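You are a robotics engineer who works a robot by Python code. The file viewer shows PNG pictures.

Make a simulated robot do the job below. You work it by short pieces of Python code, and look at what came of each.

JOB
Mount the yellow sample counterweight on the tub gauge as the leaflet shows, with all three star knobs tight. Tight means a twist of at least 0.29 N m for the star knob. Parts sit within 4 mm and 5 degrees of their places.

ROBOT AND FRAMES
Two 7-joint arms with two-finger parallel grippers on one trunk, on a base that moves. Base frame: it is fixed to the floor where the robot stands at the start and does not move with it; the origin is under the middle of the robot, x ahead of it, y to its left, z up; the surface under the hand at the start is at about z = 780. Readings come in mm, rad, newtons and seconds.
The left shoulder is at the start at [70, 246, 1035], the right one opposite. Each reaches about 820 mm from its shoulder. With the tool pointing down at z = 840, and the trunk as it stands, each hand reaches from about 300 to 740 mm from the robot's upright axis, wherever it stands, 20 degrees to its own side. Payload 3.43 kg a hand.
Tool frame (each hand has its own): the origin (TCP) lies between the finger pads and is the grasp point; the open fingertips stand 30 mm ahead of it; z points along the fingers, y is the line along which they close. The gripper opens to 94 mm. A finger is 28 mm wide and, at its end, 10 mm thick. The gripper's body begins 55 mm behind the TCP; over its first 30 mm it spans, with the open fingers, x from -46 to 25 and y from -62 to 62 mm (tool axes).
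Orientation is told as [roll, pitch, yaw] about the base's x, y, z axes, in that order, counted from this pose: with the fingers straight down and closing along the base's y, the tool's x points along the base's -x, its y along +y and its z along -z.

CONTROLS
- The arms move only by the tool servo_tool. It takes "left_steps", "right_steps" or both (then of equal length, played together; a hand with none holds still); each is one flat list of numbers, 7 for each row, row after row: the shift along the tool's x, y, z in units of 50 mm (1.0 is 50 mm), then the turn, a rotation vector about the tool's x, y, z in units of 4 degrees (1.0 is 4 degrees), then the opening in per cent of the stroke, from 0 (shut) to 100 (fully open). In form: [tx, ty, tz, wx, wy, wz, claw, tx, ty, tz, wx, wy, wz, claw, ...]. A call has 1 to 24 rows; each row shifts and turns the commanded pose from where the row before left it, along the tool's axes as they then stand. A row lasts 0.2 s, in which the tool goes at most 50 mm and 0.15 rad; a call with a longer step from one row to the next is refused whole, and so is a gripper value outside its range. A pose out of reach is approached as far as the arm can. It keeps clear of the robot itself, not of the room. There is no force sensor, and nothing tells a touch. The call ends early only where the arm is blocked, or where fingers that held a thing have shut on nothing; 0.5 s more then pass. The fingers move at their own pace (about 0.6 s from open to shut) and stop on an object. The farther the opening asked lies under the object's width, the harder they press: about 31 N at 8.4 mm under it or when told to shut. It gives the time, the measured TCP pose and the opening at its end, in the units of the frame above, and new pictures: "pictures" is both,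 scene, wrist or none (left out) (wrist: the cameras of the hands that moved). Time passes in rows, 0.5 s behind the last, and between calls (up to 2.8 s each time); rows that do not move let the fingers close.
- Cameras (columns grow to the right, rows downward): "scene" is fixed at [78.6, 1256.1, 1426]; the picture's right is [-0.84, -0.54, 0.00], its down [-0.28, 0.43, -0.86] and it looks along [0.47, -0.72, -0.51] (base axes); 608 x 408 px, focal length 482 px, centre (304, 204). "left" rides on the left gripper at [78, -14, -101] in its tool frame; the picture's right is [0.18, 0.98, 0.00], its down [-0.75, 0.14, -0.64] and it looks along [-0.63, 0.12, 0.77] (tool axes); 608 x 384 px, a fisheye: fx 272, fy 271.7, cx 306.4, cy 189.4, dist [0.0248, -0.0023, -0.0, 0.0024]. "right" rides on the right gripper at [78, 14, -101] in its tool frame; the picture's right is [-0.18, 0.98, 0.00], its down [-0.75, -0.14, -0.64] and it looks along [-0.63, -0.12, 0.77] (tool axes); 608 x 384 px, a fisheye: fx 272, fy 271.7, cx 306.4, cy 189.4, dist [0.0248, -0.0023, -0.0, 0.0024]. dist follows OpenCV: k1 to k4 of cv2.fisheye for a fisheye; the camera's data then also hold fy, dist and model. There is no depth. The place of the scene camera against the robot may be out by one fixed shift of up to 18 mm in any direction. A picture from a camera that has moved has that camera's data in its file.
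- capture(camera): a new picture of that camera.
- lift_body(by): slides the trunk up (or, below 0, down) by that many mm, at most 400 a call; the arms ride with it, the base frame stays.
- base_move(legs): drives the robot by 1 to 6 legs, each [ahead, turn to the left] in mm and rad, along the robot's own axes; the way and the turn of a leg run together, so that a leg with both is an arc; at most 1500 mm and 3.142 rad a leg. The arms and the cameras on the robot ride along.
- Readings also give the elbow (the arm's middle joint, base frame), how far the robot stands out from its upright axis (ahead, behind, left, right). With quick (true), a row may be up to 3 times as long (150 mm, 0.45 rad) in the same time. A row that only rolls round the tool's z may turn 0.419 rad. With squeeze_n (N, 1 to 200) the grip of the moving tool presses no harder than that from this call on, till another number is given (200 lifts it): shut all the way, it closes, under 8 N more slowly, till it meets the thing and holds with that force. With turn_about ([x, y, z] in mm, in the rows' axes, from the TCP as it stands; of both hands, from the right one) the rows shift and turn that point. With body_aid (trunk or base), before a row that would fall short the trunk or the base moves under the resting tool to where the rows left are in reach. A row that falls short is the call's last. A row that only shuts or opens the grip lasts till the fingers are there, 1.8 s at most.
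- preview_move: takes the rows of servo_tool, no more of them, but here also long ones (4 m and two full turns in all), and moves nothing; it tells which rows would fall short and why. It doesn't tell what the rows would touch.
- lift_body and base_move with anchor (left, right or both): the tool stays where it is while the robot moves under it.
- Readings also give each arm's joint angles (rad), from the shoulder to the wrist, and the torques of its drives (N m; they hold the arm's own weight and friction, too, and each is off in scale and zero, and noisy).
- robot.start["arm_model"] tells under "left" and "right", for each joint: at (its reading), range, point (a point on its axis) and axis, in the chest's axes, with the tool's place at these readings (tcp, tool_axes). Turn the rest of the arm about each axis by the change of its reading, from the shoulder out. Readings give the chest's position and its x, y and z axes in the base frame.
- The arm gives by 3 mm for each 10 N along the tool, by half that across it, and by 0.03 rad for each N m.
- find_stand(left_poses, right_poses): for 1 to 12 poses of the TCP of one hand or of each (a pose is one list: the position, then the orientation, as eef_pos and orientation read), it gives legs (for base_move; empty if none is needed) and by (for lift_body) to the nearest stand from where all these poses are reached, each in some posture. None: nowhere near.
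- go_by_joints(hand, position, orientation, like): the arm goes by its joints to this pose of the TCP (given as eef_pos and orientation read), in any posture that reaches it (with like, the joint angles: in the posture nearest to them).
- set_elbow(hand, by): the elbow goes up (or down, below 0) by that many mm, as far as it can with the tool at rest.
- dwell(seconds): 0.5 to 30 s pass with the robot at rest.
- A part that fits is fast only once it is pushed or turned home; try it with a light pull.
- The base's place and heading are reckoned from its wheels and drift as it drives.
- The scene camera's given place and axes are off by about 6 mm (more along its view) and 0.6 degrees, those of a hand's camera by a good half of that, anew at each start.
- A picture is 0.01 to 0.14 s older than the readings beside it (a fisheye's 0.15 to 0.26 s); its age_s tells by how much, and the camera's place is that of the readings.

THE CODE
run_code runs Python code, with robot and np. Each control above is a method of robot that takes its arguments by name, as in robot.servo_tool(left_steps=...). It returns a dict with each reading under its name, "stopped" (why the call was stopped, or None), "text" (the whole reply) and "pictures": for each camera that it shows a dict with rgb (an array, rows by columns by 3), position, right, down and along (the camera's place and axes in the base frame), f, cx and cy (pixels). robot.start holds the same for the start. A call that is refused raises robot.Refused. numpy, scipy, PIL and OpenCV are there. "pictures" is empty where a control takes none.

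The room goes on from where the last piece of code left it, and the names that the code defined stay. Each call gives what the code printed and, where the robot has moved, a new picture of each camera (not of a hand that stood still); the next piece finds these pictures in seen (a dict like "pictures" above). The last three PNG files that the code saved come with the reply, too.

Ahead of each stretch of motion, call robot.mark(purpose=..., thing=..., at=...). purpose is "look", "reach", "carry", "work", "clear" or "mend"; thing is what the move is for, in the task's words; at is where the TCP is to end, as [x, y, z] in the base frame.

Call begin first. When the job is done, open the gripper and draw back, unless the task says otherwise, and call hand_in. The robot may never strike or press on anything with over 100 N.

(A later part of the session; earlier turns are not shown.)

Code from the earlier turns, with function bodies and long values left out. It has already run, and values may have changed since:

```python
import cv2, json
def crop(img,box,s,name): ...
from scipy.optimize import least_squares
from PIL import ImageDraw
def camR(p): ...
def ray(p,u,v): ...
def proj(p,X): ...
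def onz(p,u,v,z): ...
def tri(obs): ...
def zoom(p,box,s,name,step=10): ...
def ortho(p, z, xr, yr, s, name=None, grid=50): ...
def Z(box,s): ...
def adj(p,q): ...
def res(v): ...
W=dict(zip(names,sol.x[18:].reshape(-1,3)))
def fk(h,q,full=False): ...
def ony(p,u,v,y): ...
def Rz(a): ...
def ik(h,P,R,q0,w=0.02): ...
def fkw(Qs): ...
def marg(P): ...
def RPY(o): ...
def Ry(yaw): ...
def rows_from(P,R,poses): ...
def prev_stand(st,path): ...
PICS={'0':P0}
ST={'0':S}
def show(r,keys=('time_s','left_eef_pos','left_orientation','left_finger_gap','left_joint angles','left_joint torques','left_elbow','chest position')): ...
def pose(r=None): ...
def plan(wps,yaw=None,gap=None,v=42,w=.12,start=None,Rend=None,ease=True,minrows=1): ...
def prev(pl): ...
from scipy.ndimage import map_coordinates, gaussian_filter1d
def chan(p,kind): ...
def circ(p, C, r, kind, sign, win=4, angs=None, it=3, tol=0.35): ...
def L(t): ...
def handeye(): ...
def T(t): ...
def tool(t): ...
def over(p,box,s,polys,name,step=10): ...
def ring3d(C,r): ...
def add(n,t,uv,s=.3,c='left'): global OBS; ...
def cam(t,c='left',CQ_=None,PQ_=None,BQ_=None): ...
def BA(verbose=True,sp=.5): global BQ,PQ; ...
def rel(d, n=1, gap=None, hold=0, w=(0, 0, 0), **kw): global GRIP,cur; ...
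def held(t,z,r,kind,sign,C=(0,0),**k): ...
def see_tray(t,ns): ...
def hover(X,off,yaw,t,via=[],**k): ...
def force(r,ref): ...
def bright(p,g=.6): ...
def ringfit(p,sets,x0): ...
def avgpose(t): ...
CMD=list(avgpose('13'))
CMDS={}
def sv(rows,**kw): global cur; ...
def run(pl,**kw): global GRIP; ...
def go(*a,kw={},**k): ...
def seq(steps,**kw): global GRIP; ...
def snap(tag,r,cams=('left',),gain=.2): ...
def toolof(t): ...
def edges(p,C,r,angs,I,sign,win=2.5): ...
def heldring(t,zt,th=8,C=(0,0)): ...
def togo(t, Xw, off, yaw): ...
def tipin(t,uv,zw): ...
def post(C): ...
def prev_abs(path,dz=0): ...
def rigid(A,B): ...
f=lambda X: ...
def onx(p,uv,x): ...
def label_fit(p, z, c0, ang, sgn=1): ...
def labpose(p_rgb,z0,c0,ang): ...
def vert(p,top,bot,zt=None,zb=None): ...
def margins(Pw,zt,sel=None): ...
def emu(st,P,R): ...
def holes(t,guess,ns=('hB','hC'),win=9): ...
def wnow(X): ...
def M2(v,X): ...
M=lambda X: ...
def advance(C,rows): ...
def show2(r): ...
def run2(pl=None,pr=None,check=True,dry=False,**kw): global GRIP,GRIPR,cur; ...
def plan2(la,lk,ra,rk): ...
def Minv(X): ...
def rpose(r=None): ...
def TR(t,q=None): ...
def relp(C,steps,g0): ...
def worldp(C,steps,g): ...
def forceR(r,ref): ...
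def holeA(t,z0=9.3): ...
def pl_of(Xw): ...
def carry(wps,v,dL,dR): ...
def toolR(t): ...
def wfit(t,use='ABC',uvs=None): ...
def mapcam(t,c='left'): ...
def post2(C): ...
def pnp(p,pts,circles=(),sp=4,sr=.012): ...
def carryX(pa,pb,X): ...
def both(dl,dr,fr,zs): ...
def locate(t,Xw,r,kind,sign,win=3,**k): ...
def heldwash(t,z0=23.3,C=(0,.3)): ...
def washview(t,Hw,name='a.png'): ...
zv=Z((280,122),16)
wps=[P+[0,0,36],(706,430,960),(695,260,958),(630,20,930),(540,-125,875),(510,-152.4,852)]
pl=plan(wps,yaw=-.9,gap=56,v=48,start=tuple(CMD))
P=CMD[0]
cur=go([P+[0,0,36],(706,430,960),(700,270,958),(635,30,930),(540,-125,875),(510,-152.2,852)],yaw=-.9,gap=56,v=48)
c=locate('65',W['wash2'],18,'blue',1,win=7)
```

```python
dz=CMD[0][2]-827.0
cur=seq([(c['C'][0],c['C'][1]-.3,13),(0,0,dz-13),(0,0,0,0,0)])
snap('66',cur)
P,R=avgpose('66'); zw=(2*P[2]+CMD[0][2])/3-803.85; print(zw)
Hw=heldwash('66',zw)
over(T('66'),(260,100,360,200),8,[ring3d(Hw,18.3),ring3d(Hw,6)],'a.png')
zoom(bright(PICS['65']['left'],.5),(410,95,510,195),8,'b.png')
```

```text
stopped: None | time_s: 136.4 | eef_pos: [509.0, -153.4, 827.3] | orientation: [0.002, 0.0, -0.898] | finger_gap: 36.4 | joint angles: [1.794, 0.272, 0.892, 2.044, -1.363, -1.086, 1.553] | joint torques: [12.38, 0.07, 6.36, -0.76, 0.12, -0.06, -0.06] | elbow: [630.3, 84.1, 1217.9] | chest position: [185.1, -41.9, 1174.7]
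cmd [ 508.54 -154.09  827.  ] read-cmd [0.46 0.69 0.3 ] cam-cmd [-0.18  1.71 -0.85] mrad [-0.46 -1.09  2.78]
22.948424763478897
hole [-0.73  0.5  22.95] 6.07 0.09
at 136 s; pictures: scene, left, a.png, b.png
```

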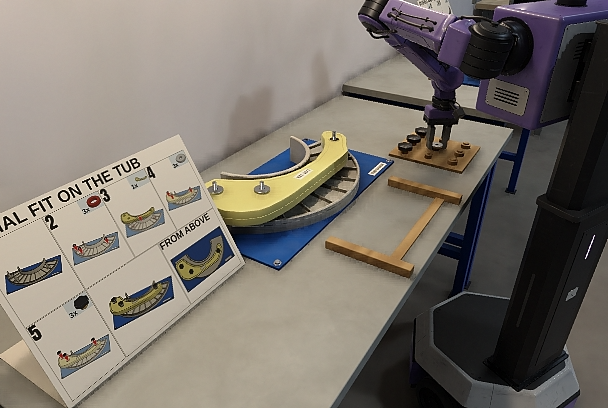

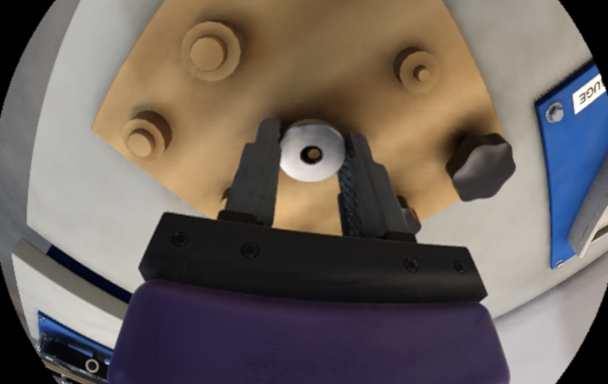

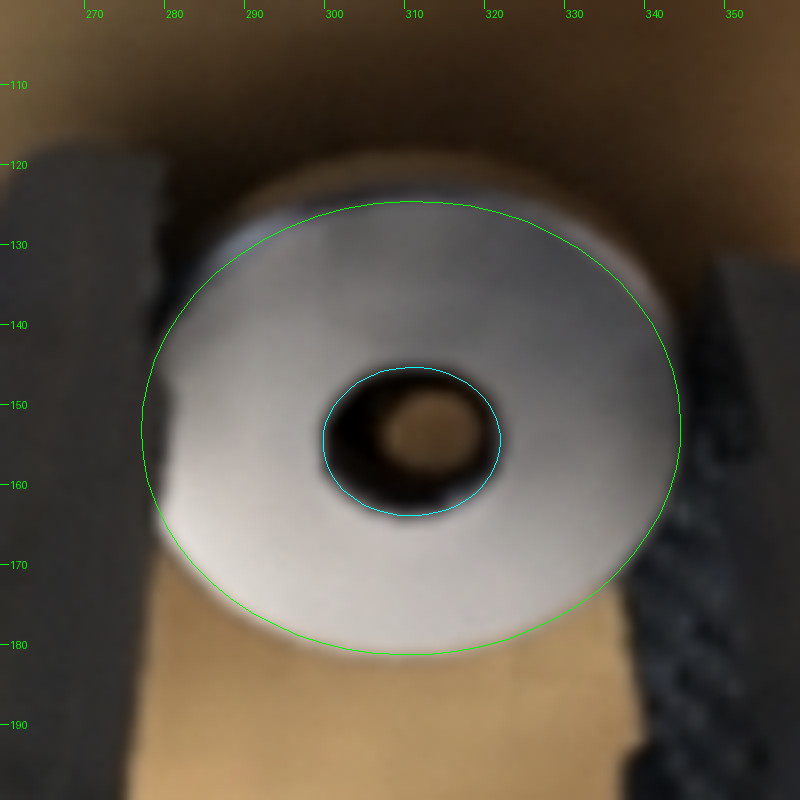

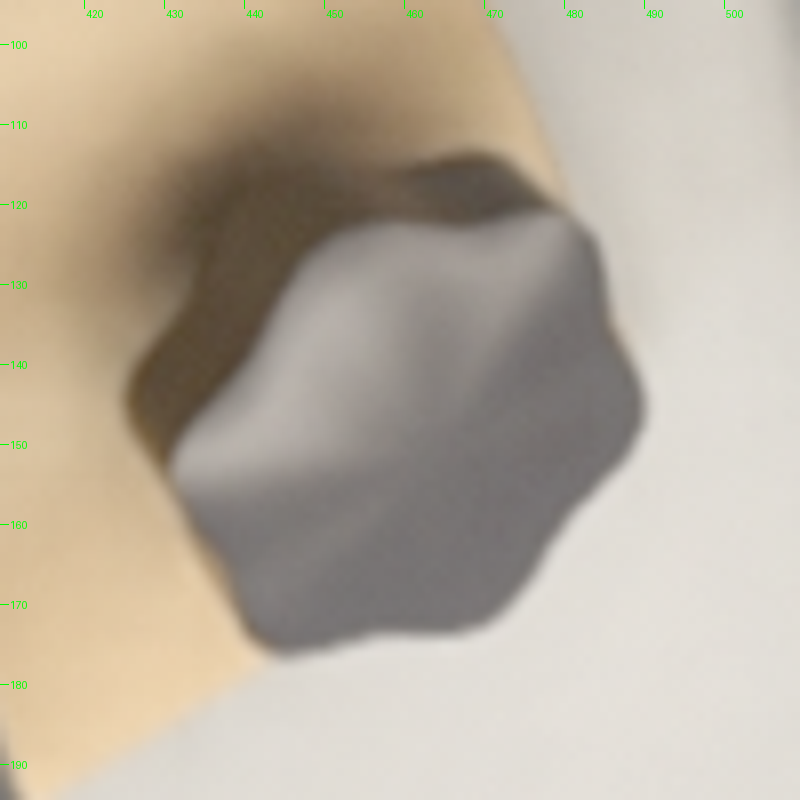

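```python
robot.mark(purpose='carry',thing='third washer',at=[720,133,904])
Hw=np.array([-.85,.45,23.2])
P=CMD[0]; tg=np.array([720.2,133.2,0])-Ry(-.25)@np.r_[Hw[:2],0]
cur=go([P+[0,0,20],P+[20,22,55],(630,10,938),tg+[-14,-19,948],tg+[0,0,936],tg+[0,0,927.5]],yaw=-.25,v=48)
snap('67',cur); zz=washview('67',Hw)
```

```text
stopped: None | time_s: 139.9 | eef_pos: [720.9, 131.4, 928.9] | orientation: [0.0, -0.001, -0.254] | finger_gap: 36.4 | joint angles: [2.428, 1.442, 0.51, 2.061, -1.108, -1.599, 1.222] | joint torques: [8.65, -8.12, 7.85, -0.02, 0.15, 0.12, -0.01] | elbow: [518.0, 388.4, 1195.3] | chest position: [185.1, -41.9, 1173.3]
cmd [719.27 132.97 927.5 ] read-cmd [ 1.63 -1.57  1.4 ] cam-cmd [ 0.86 -2.25 -0.15] mrad [-0.75 -0.97 -3.85]
tip z in tool 31.957098573251187
at 140 s; pictures: scene, left, a.png
```

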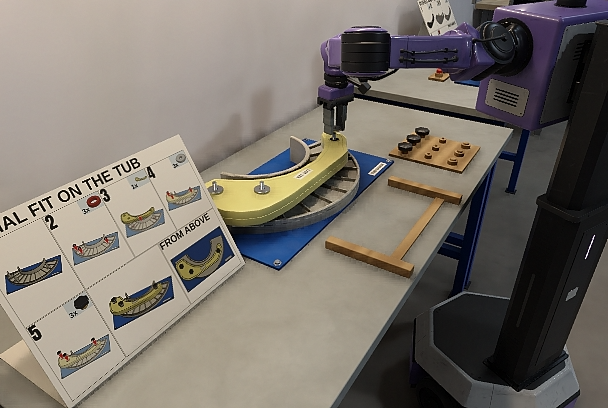

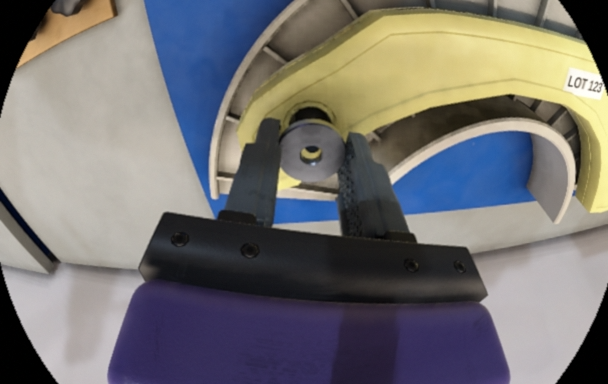

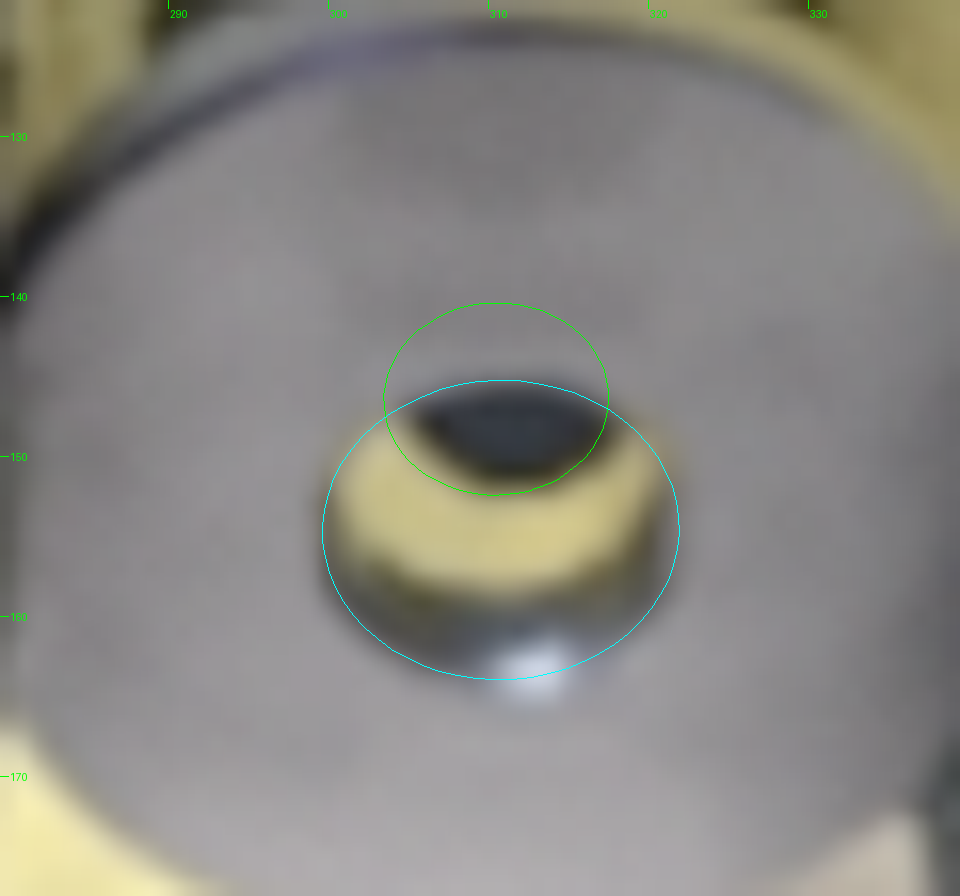

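```python
d=onz(T('67'),*zv(514,484),zz)[:2]-onz(T('67'),*zv(496,494),zz)[:2]; print(d)
cur=seq([(d[0],d[1],2),(0,0,4.5),(0,0,4.5)])
snap('68',cur,gain=0); zz=washview('68',Hw)
```

```text
[0.54 0.55]
stopped: None | time_s: 140.8 | eef_pos: [720.5, 133.6, 917.5] | orientation: [0.002, -0.003, -0.254] | finger_gap: 36.4 | joint angles: [2.407, 1.443, 0.497, 2.061, -1.145, -1.562, 1.211] | joint torques: [7.59, -7.12, 6.68, 0.74, 0.58, 0.17, -0.06] | elbow: [519.6, 390.3, 1192.8] | chest position: [185.6, -41.8, 1173.3]
cmd [719.13 133.26 916.62] read-cmd [1.37 0.34 0.88] cam-cmd [ 1.29 -1.12 -0.03] mrad [ 1.11 -2.97 -2.3 ]
tip z in tool 20.905569710992836
at 141 s; pictures: scene, left, a.png
```

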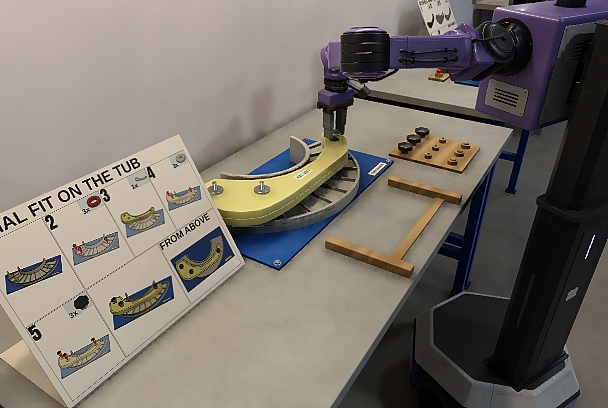

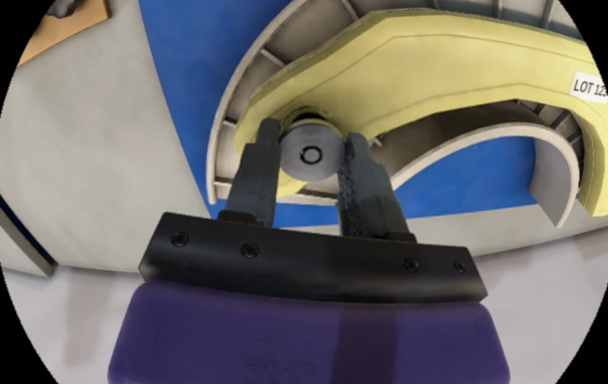

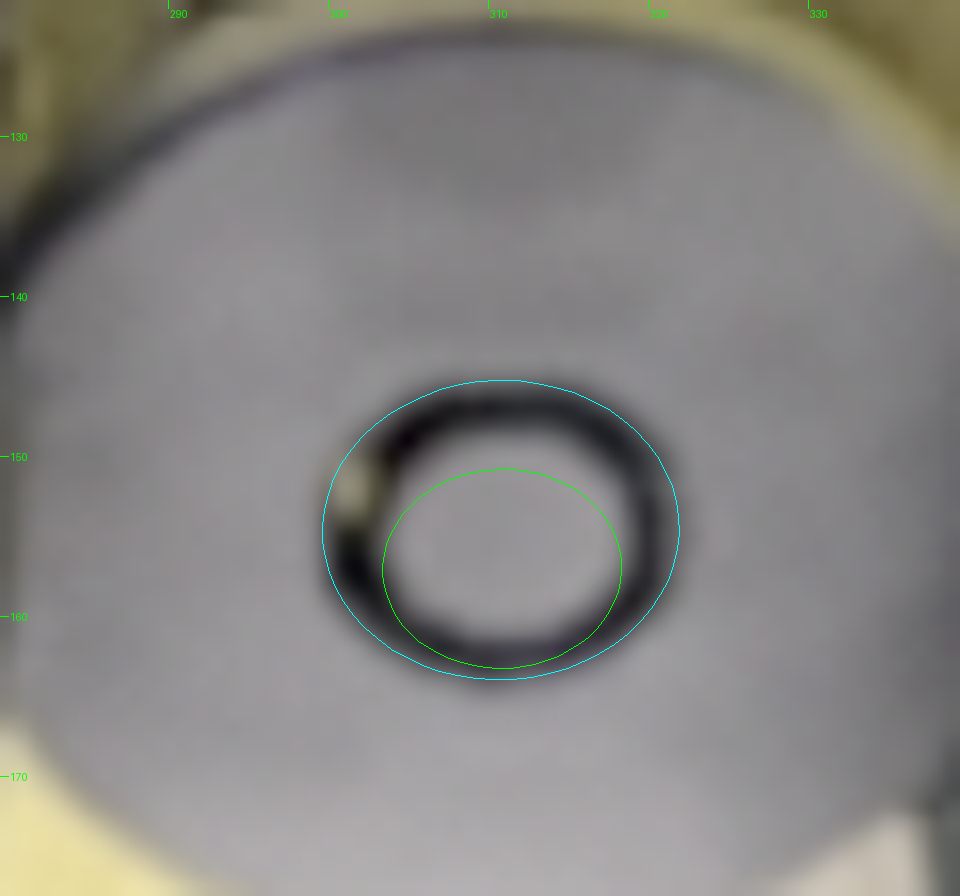

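```python
cur=seq([(.6,.4,7),(0,0,6),(0,0,0,0,58)])
snap('69',cur,cams=('left','scene','right'))
zoom(bright(PICS['69']['left'],.8),(255,100,365,200),8,'a.png')
ims=[robot.capture(camera='scene')['pictures']['scene']['rgb'].astype(float) for i in range(6)]
p=dict(PICS['69']['scene']); p['rgb']=np.mean(ims,0).astype(np.uint8); PICS['69']['scene']=p
zoom(bright(p,.55),(388,118,448,168),16,'b.png')
from PIL import Image
Image.fromarray(PICS['69']['right']['rgb']).save('c.png')
```

```text
stopped: None | time_s: 141.9 | eef_pos: [719.3, 132.7, 906.1] | orientation: [0.0, -0.001, -0.254] | finger_gap: 57.4 | joint angles: [2.377, 1.424, 0.485, 2.049, -1.168, -1.508, 1.19] | joint torques: [7.17, -7.18, 4.79, -0.52, -0.12, -0.43, 0.03] | elbow: [523.1, 385.2, 1194.9] | chest position: [183.8, -42.4, 1172.7]
cmd [718.65 133.79 903.62] read-cmd [ 0.65 -1.09  2.48] cam-cmd [-0.35 -2.13  2.04] mrad [-1.05 -0.2  -2.91]
at 142 s; pictures: scene, left, a.png, b.png, c.png
```

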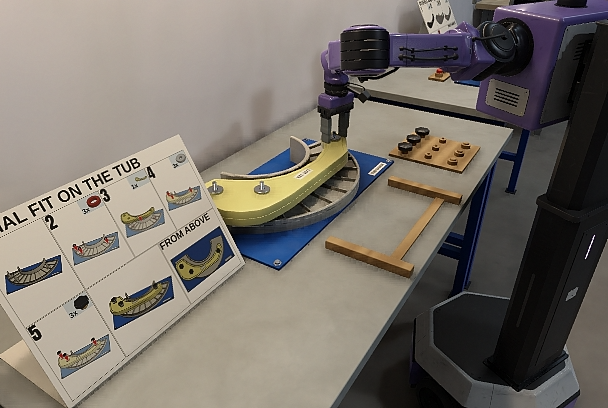

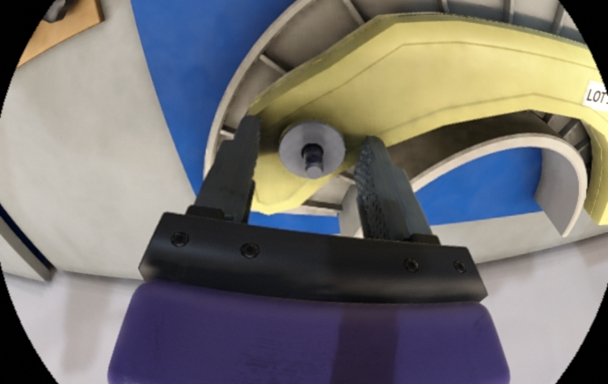

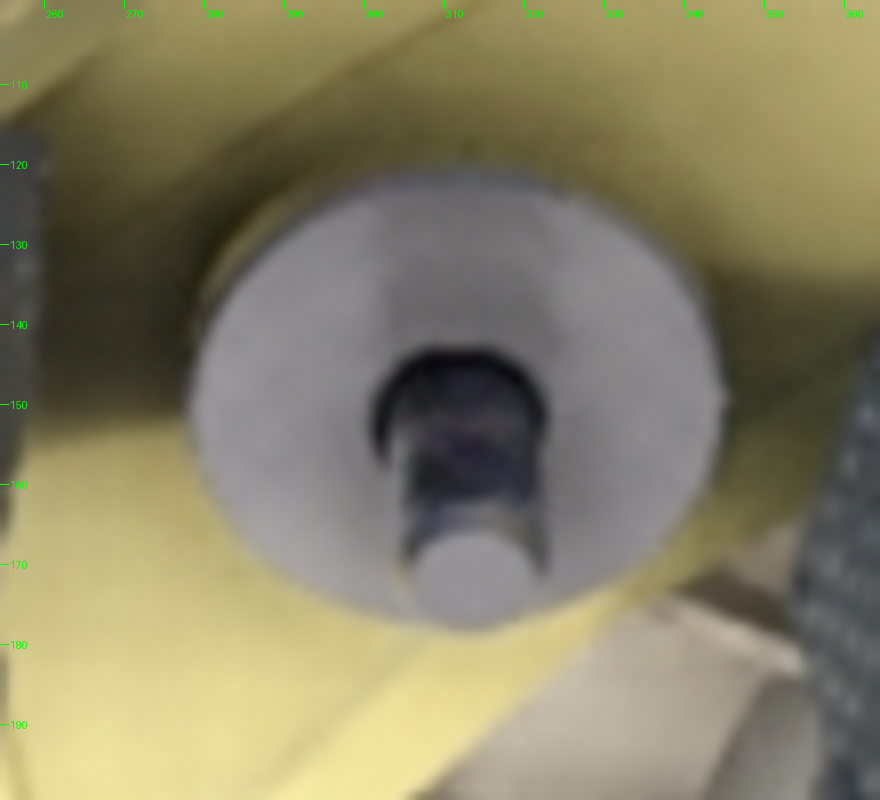

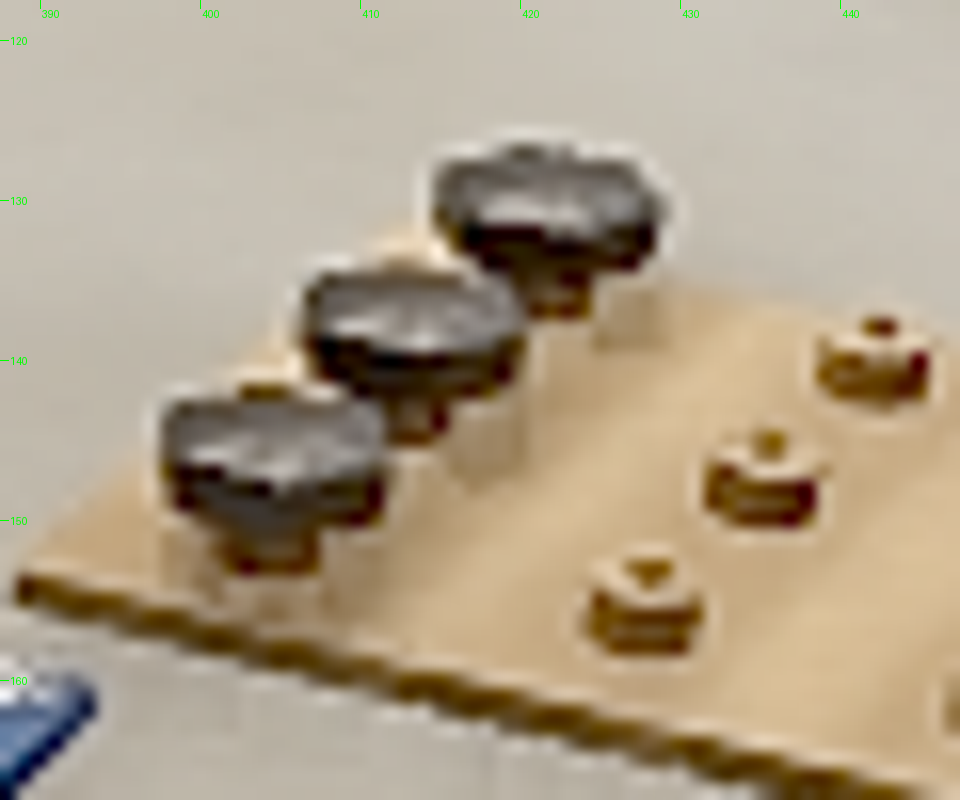

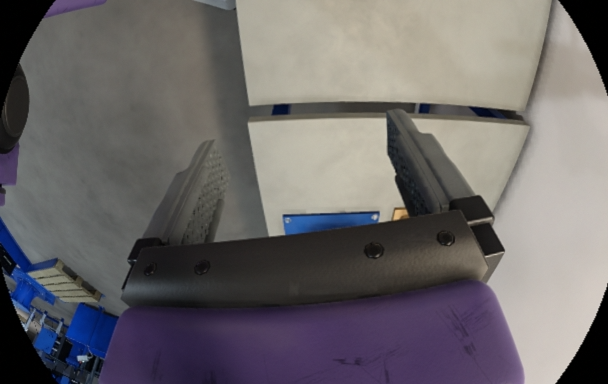

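```python
tiles=[]
for t in ['2','3','6','7','14','15','51','52','53','65','66','67']:
    if t not in PICS or 'left' not in PICS[t]: continue
    p=L(t); uv=proj(p,W['knob1'])
    u,v=int(uv[0]),int(uv[1]); print(t,u,v)
    im=Image.fromarray(bright(p,.55)['rgb']).crop((u-50,v-50,u+50,v+50)).resize((300,300),Image.LANCZOS); tiles.append(np.array(im))
while len(tiles)%4: tiles.append(tiles[0]*0)
Image.fromarray(np.vstack([np.hstack(tiles[i:i+4]) for i in range(0,len(tiles),4)])).save('a.png')
zoom(PICS['69']['scene'],(20,270,180,380),6,'b.png')
```

```text
2 275 -2
3 490 88
6 129 -25
7 65 -10
14 491 208
15 501 227
51 246 -109
52 541 98
53 566 109
65 463 149
66 484 172
67 65 -7
at 142 s; pictures: a.png, b.png
```

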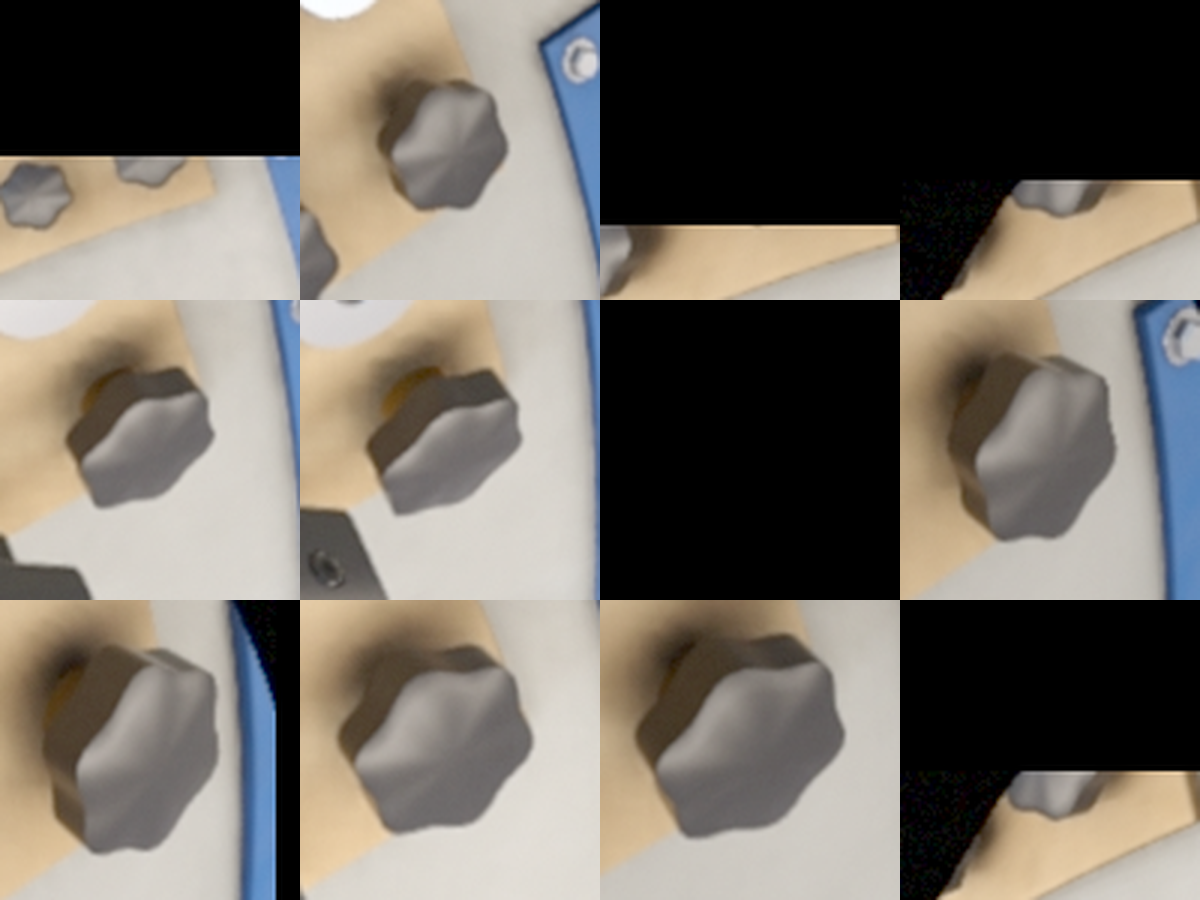

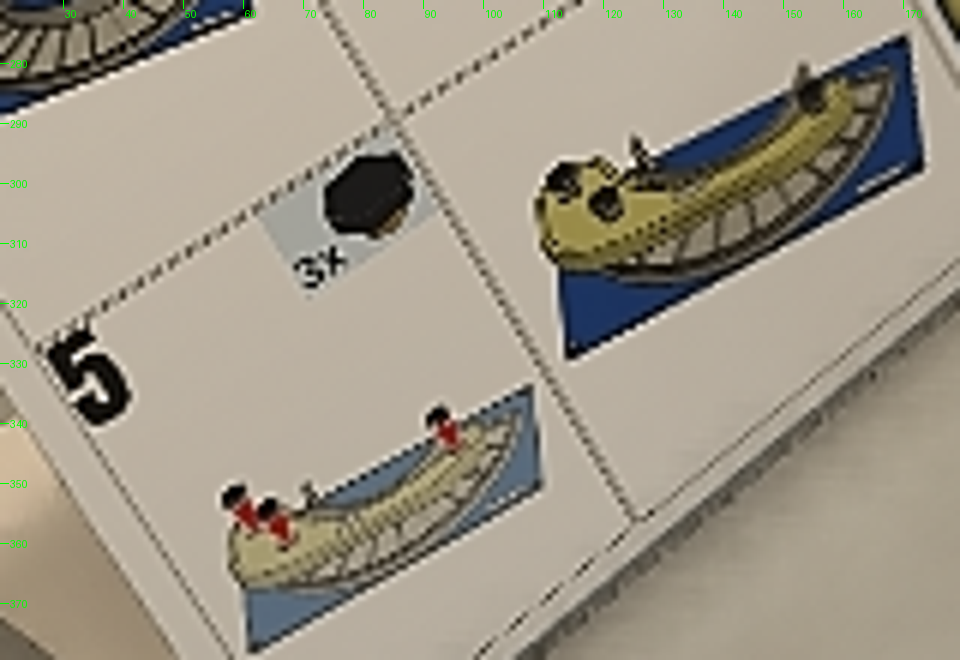

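```python
def star(C,th,r0=23.3,a=1.7,n=121):
    A=np.linspace(0,2*np.pi,n); r=r0+a*np.cos(6*(A-th)); return np.array(C,float)+np.stack([r*np.cos(A),r*np.sin(A),0*A],-1)
def edgepts(p,C,th,r0,a,win,H=12,mask=None):
    # silhouette edge points (dark inside): far side -> top rim, near side -> lower rim. dz = direction from top to lower rim
    I=np.sqrt(chan(p,'R')); A=np.radians(np.arange(0,360,3.)); r=r0+a*np.cos(6*(A-th)); D=np.stack([np.cos(A),np.sin(A),0*A],-1)
    v=np.array(C)-p['position']; sg=np.sign(v[2]); v[2]=0; v/=np.linalg.norm(v); far=D@v>.25; near=D@v<-.25
    out=[]
    for m,dz in ((far,0),(near,sg*H)):
        rr=np.arange(-win,win,.1); X=np.array(C)+[0,0,dz]+D[m][:,None]*(r[m][:,None]+rr[None])[...,None]; uv=proj(p,X)
        val=map_coordinates(I,[uv[...,1],uv[...,0]],order=3,mode='nearest'); g=gaussian_filter1d(val,3,axis=1,order=1); j=g.argmax(1); st=g.max(1)
        E=uv[np.arange(len(j)),j]; ok=(st>.08)&(j>1)&(j<len(rr)-2)&(E[:,1]>2)
        if mask is not None: ok&=mask(E)
        out.append(E[ok])
    return out
def onzs(p,UV,z): return np.array([onz(p,u,v,z) for u,v in UV]).reshape(-1,3)
def sres(X,x,y,th,r0,a):
    d=X[:,:2]-[x,y]; return np.hypot(*d.T)-r0-a*np.cos(6*(np.arctan2(d[:,1],d[:,0])-th))
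tags=['3','14','15','52','53','65','66']
for t in tags:
    p=L(t); v=np.r_[W['knob1'][:2],0,23.3,1.7,12]; win=4
    for it in range(4):
        F,N=edgepts(p,[v[0],v[1],811],v[2],v[3],v[4],win,v[5]); XF=onzs(p,F,811)
        s=least_squares(lambda q:np.r_[sres(XF,*q[:5]),sres(onzs(p,N,811-q[5]),*q[:5]),(q[5]-12)*.05],v,loss='cauchy',f_scale=.3); v=s.x; win=max(1.5,win*.6)
    print(t,v[:2],round(np.degrees(v[2]),1),v[3:],len(F),len(N),np.median(np.abs(s.fun)).round(2))
    if t in('15','66'):
        u0,v0=proj(p,W['knob1']).astype(int)
        over(bright(p,.55),(u0-45,v0-45,u0+45,v0+45),9,[star([v[0],v[1],811],*v[2:5]),star([v[0],v[1],811-v[5]],*v[2:5]),ring3d([v[0],v[1],785.3],11)],'a.png' if t=='15' else 'b.png')
```

```text
3 [581.88 -75.09] -1.9 [21.81  1.46 12.26] 51 34 0.11
14 [582.59 -75.53] -1.4 [21.77  1.5  11.95] 50 30 0.1
15 [586.6 -74.9] -512.3 [22.32 -1.51 11.91] 50 33 0.11
52 [583.77 -76.45] -1.5 [21.99  1.52 12.08] 50 33 0.08
53 [585.4 -75.2] -1.2 [22.33  1.59 12.32] 51 32 0.1
65 [582.11 -76.25] -1.8 [22.17  1.55 11.77] 50 33 0.1
66 [583.54 -74.13] -1.9 [22.24  1.55 11.87] 51 33 0.1
at 142 s; pictures: a.png, b.png
```

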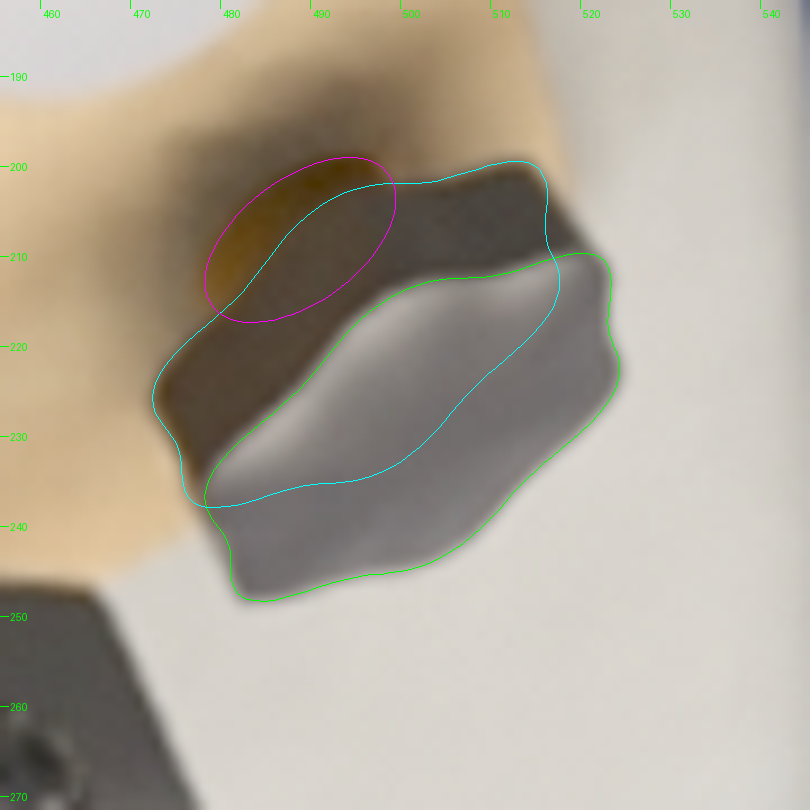

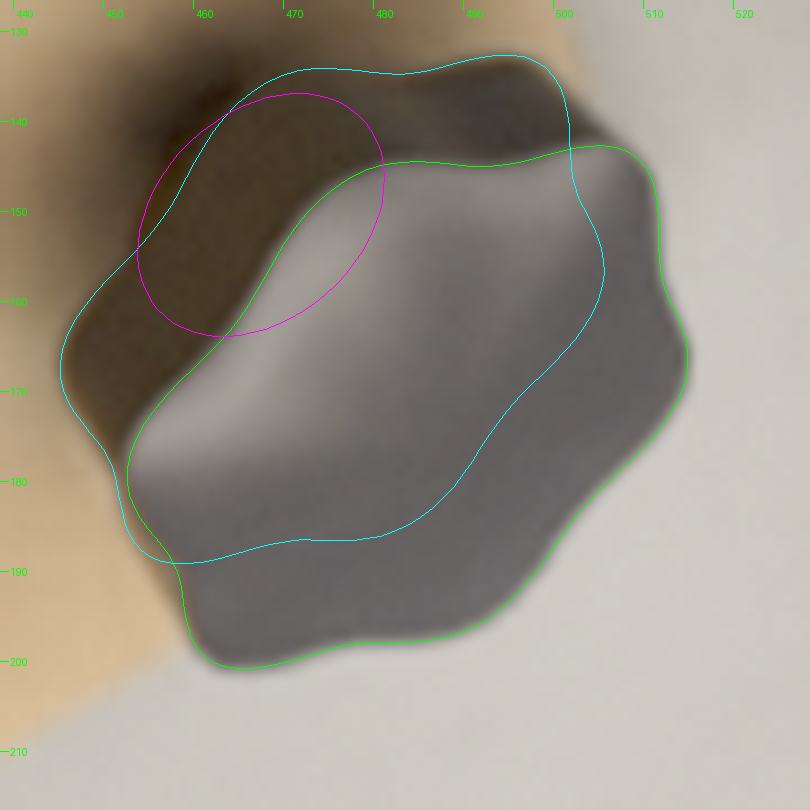

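```python
def fitknob(p,C,th,free=(0,1,2),r0=22.1,a=1.53,H=12,win=4,mask=None,it=4):
    v=np.r_[C[0],C[1],th,r0,a,H,C[2]]; free=list(free); sg=np.sign(C[2]-p['position'][2])
    for k in range(it):
        F,N=edgepts(p,[v[0],v[1],v[6]],v[2],v[3],v[4],win,v[5],mask)
        def res(x):
            q=v.copy(); q[free]+=x*np.array([1,1,.05,1,1,1,1])[free]
            return np.r_[sres(onzs(p,F,q[6]),*q[:5]),sres(onzs(p,N,q[6]+sg*q[5]),*q[:5]),x*.02]
        s=least_squares(res,np.zeros(len(free)),loss='cauchy',f_scale=.3); v[free]+=s.x*np.array([1,1,.05,1,1,1,1])[free]; win=max(1.5,win*.6)
    return dict(C=v[[0,1,6]],th=v[2],r0=v[3],a=v[4],H=v[5],n=(len(F),len(N)),rms=np.median(np.abs(s.fun)))
for k in ('knob1','knob2','knob3'):
    for t in ['2','3','4','5','14','15','23','24','52','53','65','66']:
        p=L(t); u,v=proj(p,W[k])
        if not(v>20 and v<260 and u<590 and (u>440 or v<110)): continue
        best=min((fitknob(p,W[k],th,free=(0,1,2,3)) for th in (-.3,0,.3)),key=lambda d:d['rms'])
        print(k,t,best['C'],round(np.degrees(best['th']),1),round(best['r0'],2),best['n'],round(best['rms'],2))
zoom(bright(PICS['28']['left'],.7),(270,130,350,240),8,'a.png')
ortho(bright(L('2'),.6),811,(540,630),(-270,-40),5,'b.png',grid=10)
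print(cur["left joints allow a turn about the tool's z of"])
```

```text
knob1 3 [582.03 -75.01 810.72] -1.8 21.9 (51, 34) 0.09
knob1 4 [585.83 -74.39 810.72] -2.2 22.32 (50, 30) 0.13
knob1 5 [586.16 -72.96 810.72] -1.9 22.2 (50, 32) 0.09
knob1 14 [583.02 -75.46 810.72] -1.4 21.8 (50, 30) 0.1
knob1 15 [587.14 -74.84 810.72] -2.2 22.34 (50, 33) 0.11
knob1 52 [583.99 -76.29 810.72] -1.5 22.09 (50, 33) 0.09
knob1 53 [585.57 -75.07 810.72] -1.4 22.5 (51, 32) 0.1
knob1 65 [582.44 -76.19 810.72] -1.7 22.16 (50, 33) 0.1
knob1 66 [583.9  -74.06 810.72] -1.7 22.26 (51, 32) 0.1
knob2 4 [ 587.49 -150.32  810.72] 0.5 22.16 (51, 33) 0.1
knob2 5 [ 588.11 -148.63  810.72] 0.6 22.16 (50, 33) 0.1
knob2 52 [ 585.8  -151.31  810.72] 1.2 22.07 (50, 32) 0.09
knob2 53 [ 587.5  -151.25  810.72] 1.0 22.46 (51, 32) 0.1
knob3 2 [ 585.3  -229.15  810.72] 6.3 21.63 (51, 39) 0.11
[4.189, -3.665]
at 142 s; pictures: a.png, b.png
```

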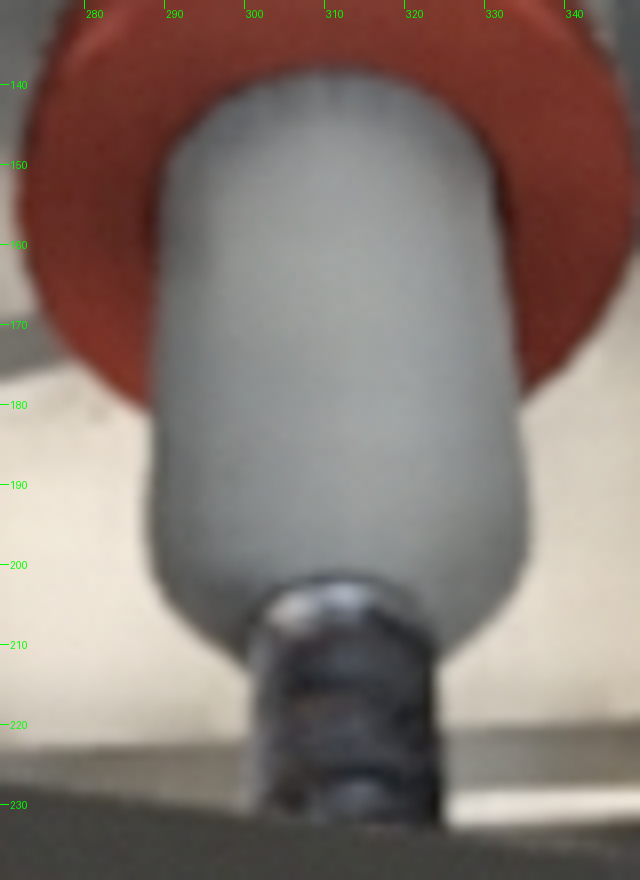

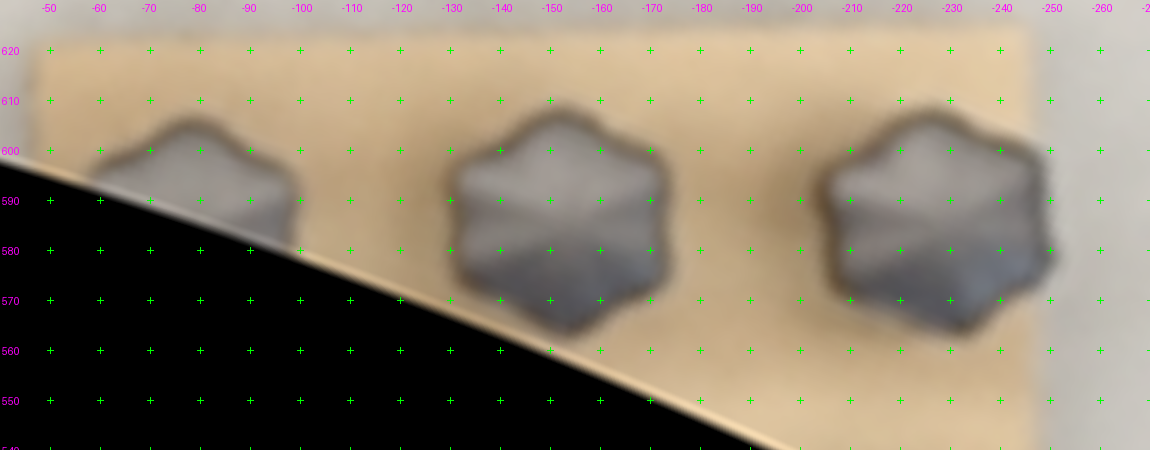

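```python
t=[k for k in ST if ST[k]['left_finger_gap']>88 and k in PICS and 'left' in PICS[k]]; print(t)
t=t[-1]; p=bright(T(t),.5); g=ST[t]['left_finger_gap']/2+.33
s=10; xs=np.arange(-25,25,1/s); zs=np.arange(-30,40,1/s); X,Zz=np.meshgrid(xs,zs)
uv=proj(p,np.stack([X,X*0+g,Zz],-1)).astype(np.float32); im=Image.fromarray(cv2.remap(p['rgb'],uv[...,0],uv[...,1],cv2.INTER_CUBIC)); d=ImageDraw.Draw(im)
for x in range(-20,25,10):
    for z in range(-20,40,10): d.text(((x+25)*s-2,(z+30)*s-6),'+%d,%d'%(x,z),fill=(0,255,0))
im.save('a.png')
print([j['range'] for j in robot.start['arm_model']['left']['joints']] if 'joints' in robot.start['arm_model']['left'] else robot.start['arm_model']['left'])
P=CMD[0]
pl=plan([P+[0,0,30],(695,95,945),(615,-30,905),(585,-73,868),(583,-75.5,852)],yaw=-.03,gap=58,v=48,start=tuple(CMD)); print(len(pl[1]),prev(pl))
```

```text
['0', '1', '2', '29', '37', '38']
{'at': [2.96008, 0.52918, 0.54, 1.72055, 0.05079, -1.87187, 1.13726], 'range': [[-1.15192, 2.96706], [-0.40143, 2.56563], [-2.56563, 2.56563], [0.03491, 2.51327], [-2.86234, 2.86234], [-2.86234, 2.86234], [-3.00197, 3.00197]], 'point': [[69.9, 177.1, 0.1], [69.9, 246.3, 0.1], [83.4, 290.1, 73.8], [141.4, 379.3, 248.9], [241.6, 337.1, 271.3], [436.6, 220.1, 265.1], [436.6, 220.1, 210.1]], 'axis': [[0.0, -1.0, 0.0], [-0.9836, 0.0, 0.1804], [-0.1557, -0.5048, -0.8491], [0.4276, 0.7404, -0.5186], [-0.8572, 0.5142, 0.0273], [-0.7859, -0.3641, 0.4997], [-0.0006, 0.0, 1.0]], 'slides': [False, False, False, False, False, False, False], 'tcp': [436.7, 220.1, 75.1], 'tool_axes': [[-1.0, -0.0004, -0.0006], [-0.0004, 1.0, 0.0], [0.0006, 0.0, -1.0]]}
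8 every row is in reach
at 142 s; pictures: scene, a.png
```

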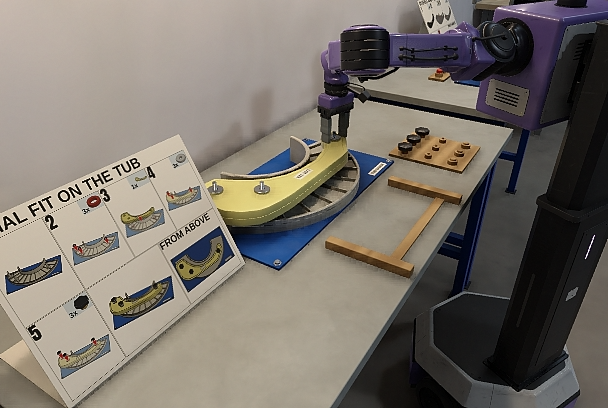

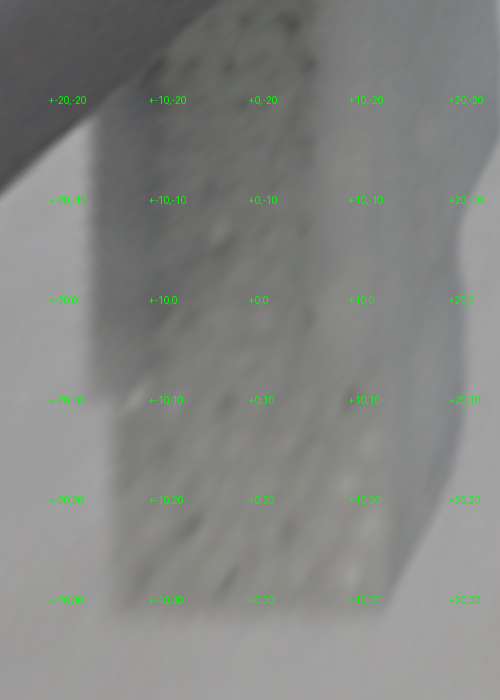

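```python
robot.mark(purpose='reach',thing='first star knob',at=[583,-75.5,825])
W['knob1']=np.array([582.8,-75.5,811.3]); W['knob2']=np.array([584.6,-151,811.3]); W['knob3']=np.array([585.5,-226.5,811.3])
cur=run(pl); snap('70',cur)
def knobloc(t,Xw,thw,name='a.png',free=(0,1,2,3)):
    P,R=avgpose(t); P=(2*P+CMDS[t][0])/3; g=R.T@(np.array(Xw)-P); d=R.T@[np.cos(thw),np.sin(thw),0]; th=(np.arctan2(d[1],d[0])+np.pi/6)%(np.pi/3)-np.pi/6
    k=fitknob(T(t),g,th,free=free,win=5); print('tool',k['C'],'expected',g,'th',np.degrees([k['th'],th]),'r0',round(k['r0'],2),k['n'],round(k['rms'],2),'world',P+R@k['C'])
    u,v=proj(T(t),k['C']).astype(int)
    over(bright(T(t),.6),(u-60,v-60,u+60,v+50),7,[star(k['C'],k['th'],k['r0'],k['a']),star(k['C']+[0,0,12],k['th'],k['r0'],k['a'])],name); return k
k=knobloc('70',W['knob1'],-.03)
```

```text
stopped: None | time_s: 144.9 | eef_pos: [583.6, -75.0, 849.6] | orientation: [0.001, 0.004, -0.034] | finger_gap: 57.8 | joint angles: [1.948, 0.602, 0.75, 2.147, -1.33, -1.061, 2.114] | joint torques: [13.17, -0.04, 5.47, 0.1, 0.0, 0.08, -0.04] | elbow: [630.2, 183.4, 1247.4] | chest position: [184.7, -42.0, 1175.3]
cmd [583.  -75.5 852. ] read-cmd [ 0.6  0.5 -2.4] cam-cmd [-0.43  0.01 -2.61] mrad [ 0.71  3.79 -3.63]
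tool [-0.41  1.59 38.86] expected [ 0.11 -0.22 38.86] th [-0.55 -0.21] r0 22.3 (50, 36) 0.1 world [583.38 -73.71 811.3 ]
at 145 s; pictures: scene, left, a.png
```

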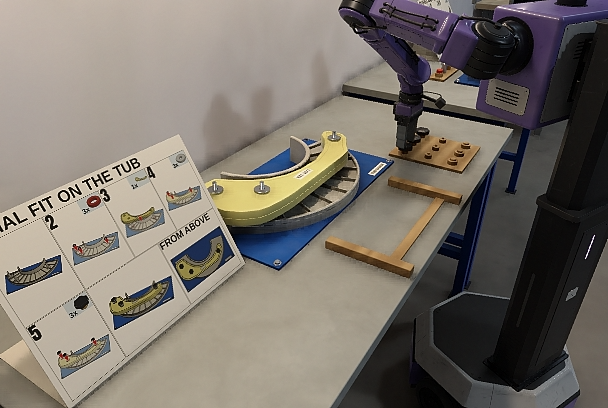

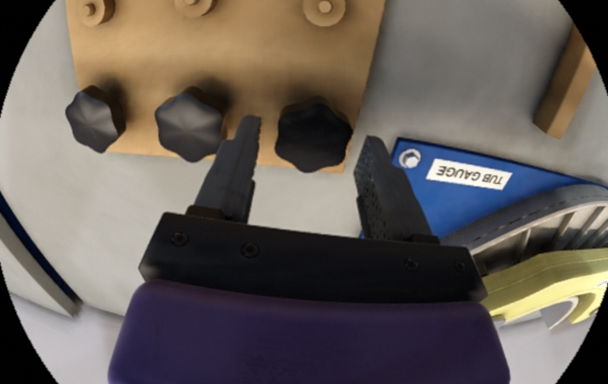

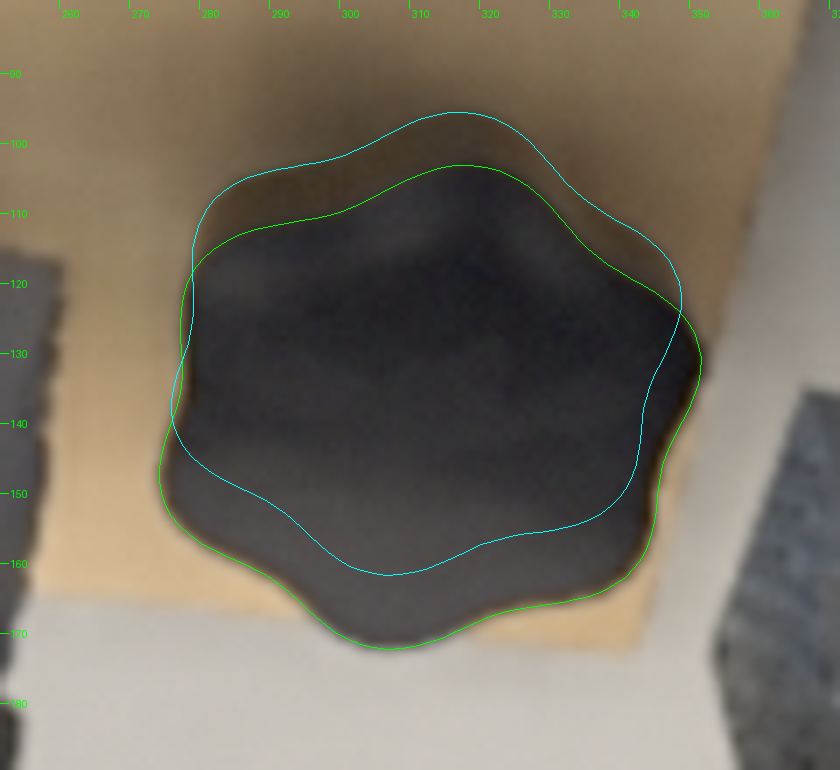

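```python
for n,th in (('knob2',.016),('knob3',.11)): kk=knobloc('70',W[n],th,'b.png')
dz=CMD[0][2]-825.8
cur=seq([(k['C'][0],k['C'][1]-.33,13,k['th']),(0,0,dz-13),(0,0,0,0,0)])
snap('71',cur)
def held(t,z0,name='a.png',free=(0,1,2,3),**kw):
    m=lambda E:(E[:,0]>280)&(E[:,0]<340)
    k=fitknob(T(t),[0,.33,z0],0,free=free,win=3.5,mask=m,**kw); print('held',k['C'],'th',round(np.degrees(k['th']),2),'r0',round(k['r0'],2),k['n'],round(k['rms'],2))
    over(bright(T(t),.6),(250,100,370,215),7,[star(k['C'],k['th'],k['r0'],k['a']),star(k['C']+[0,0,12],k['th'],k['r0'],k['a'])],name); return k
P,R=avgpose('71'); zk=(2*P[2]+CMD[0][2])/3-811.3; K=held('71',zk)
```

```text
tool [ -5.   -73.88  38.8 ] expected [ -4.23 -75.61  38.8 ] th [-2.48 -2.84] r0 22.29 (50, 24) 0.1 world [ 585.43 -149.3   811.3 ]
tool [  -7.52 -150.67   38.74] expected [  -7.67 -151.04   38.74] th [-8.32 -8.23] r0 22.31 (51, 27) 0.1 world [ 585.37 -226.13  811.3 ]
stopped: None | time_s: 146.5 | eef_pos: [586.6, -75.1, 825.3] | orientation: [0.002, 0.005, -0.025] | finger_gap: 45.1 | joint angles: [1.892, 0.572, 0.726, 2.105, -1.393, -1.012, 2.126] | joint torques: [13.1, -0.35, 6.03, -0.35, 0.06, 0.01, -0.01] | elbow: [635.2, 173.1, 1233.2] | chest position: [184.7, -41.9, 1175.3]
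cmd [583.45 -74.2  825.8 ] read-cmd [ 3.15 -0.9  -0.5 ] cam-cmd [ 1.61 -0.42  0.68] mrad [ 1.01  3.58 -4.21]
held [ 1.15  0.43 14.57] th -0.06 r0 22.49 (31, 8) 0.09
at 147 s; pictures: scene, left, b.png, a.png
```

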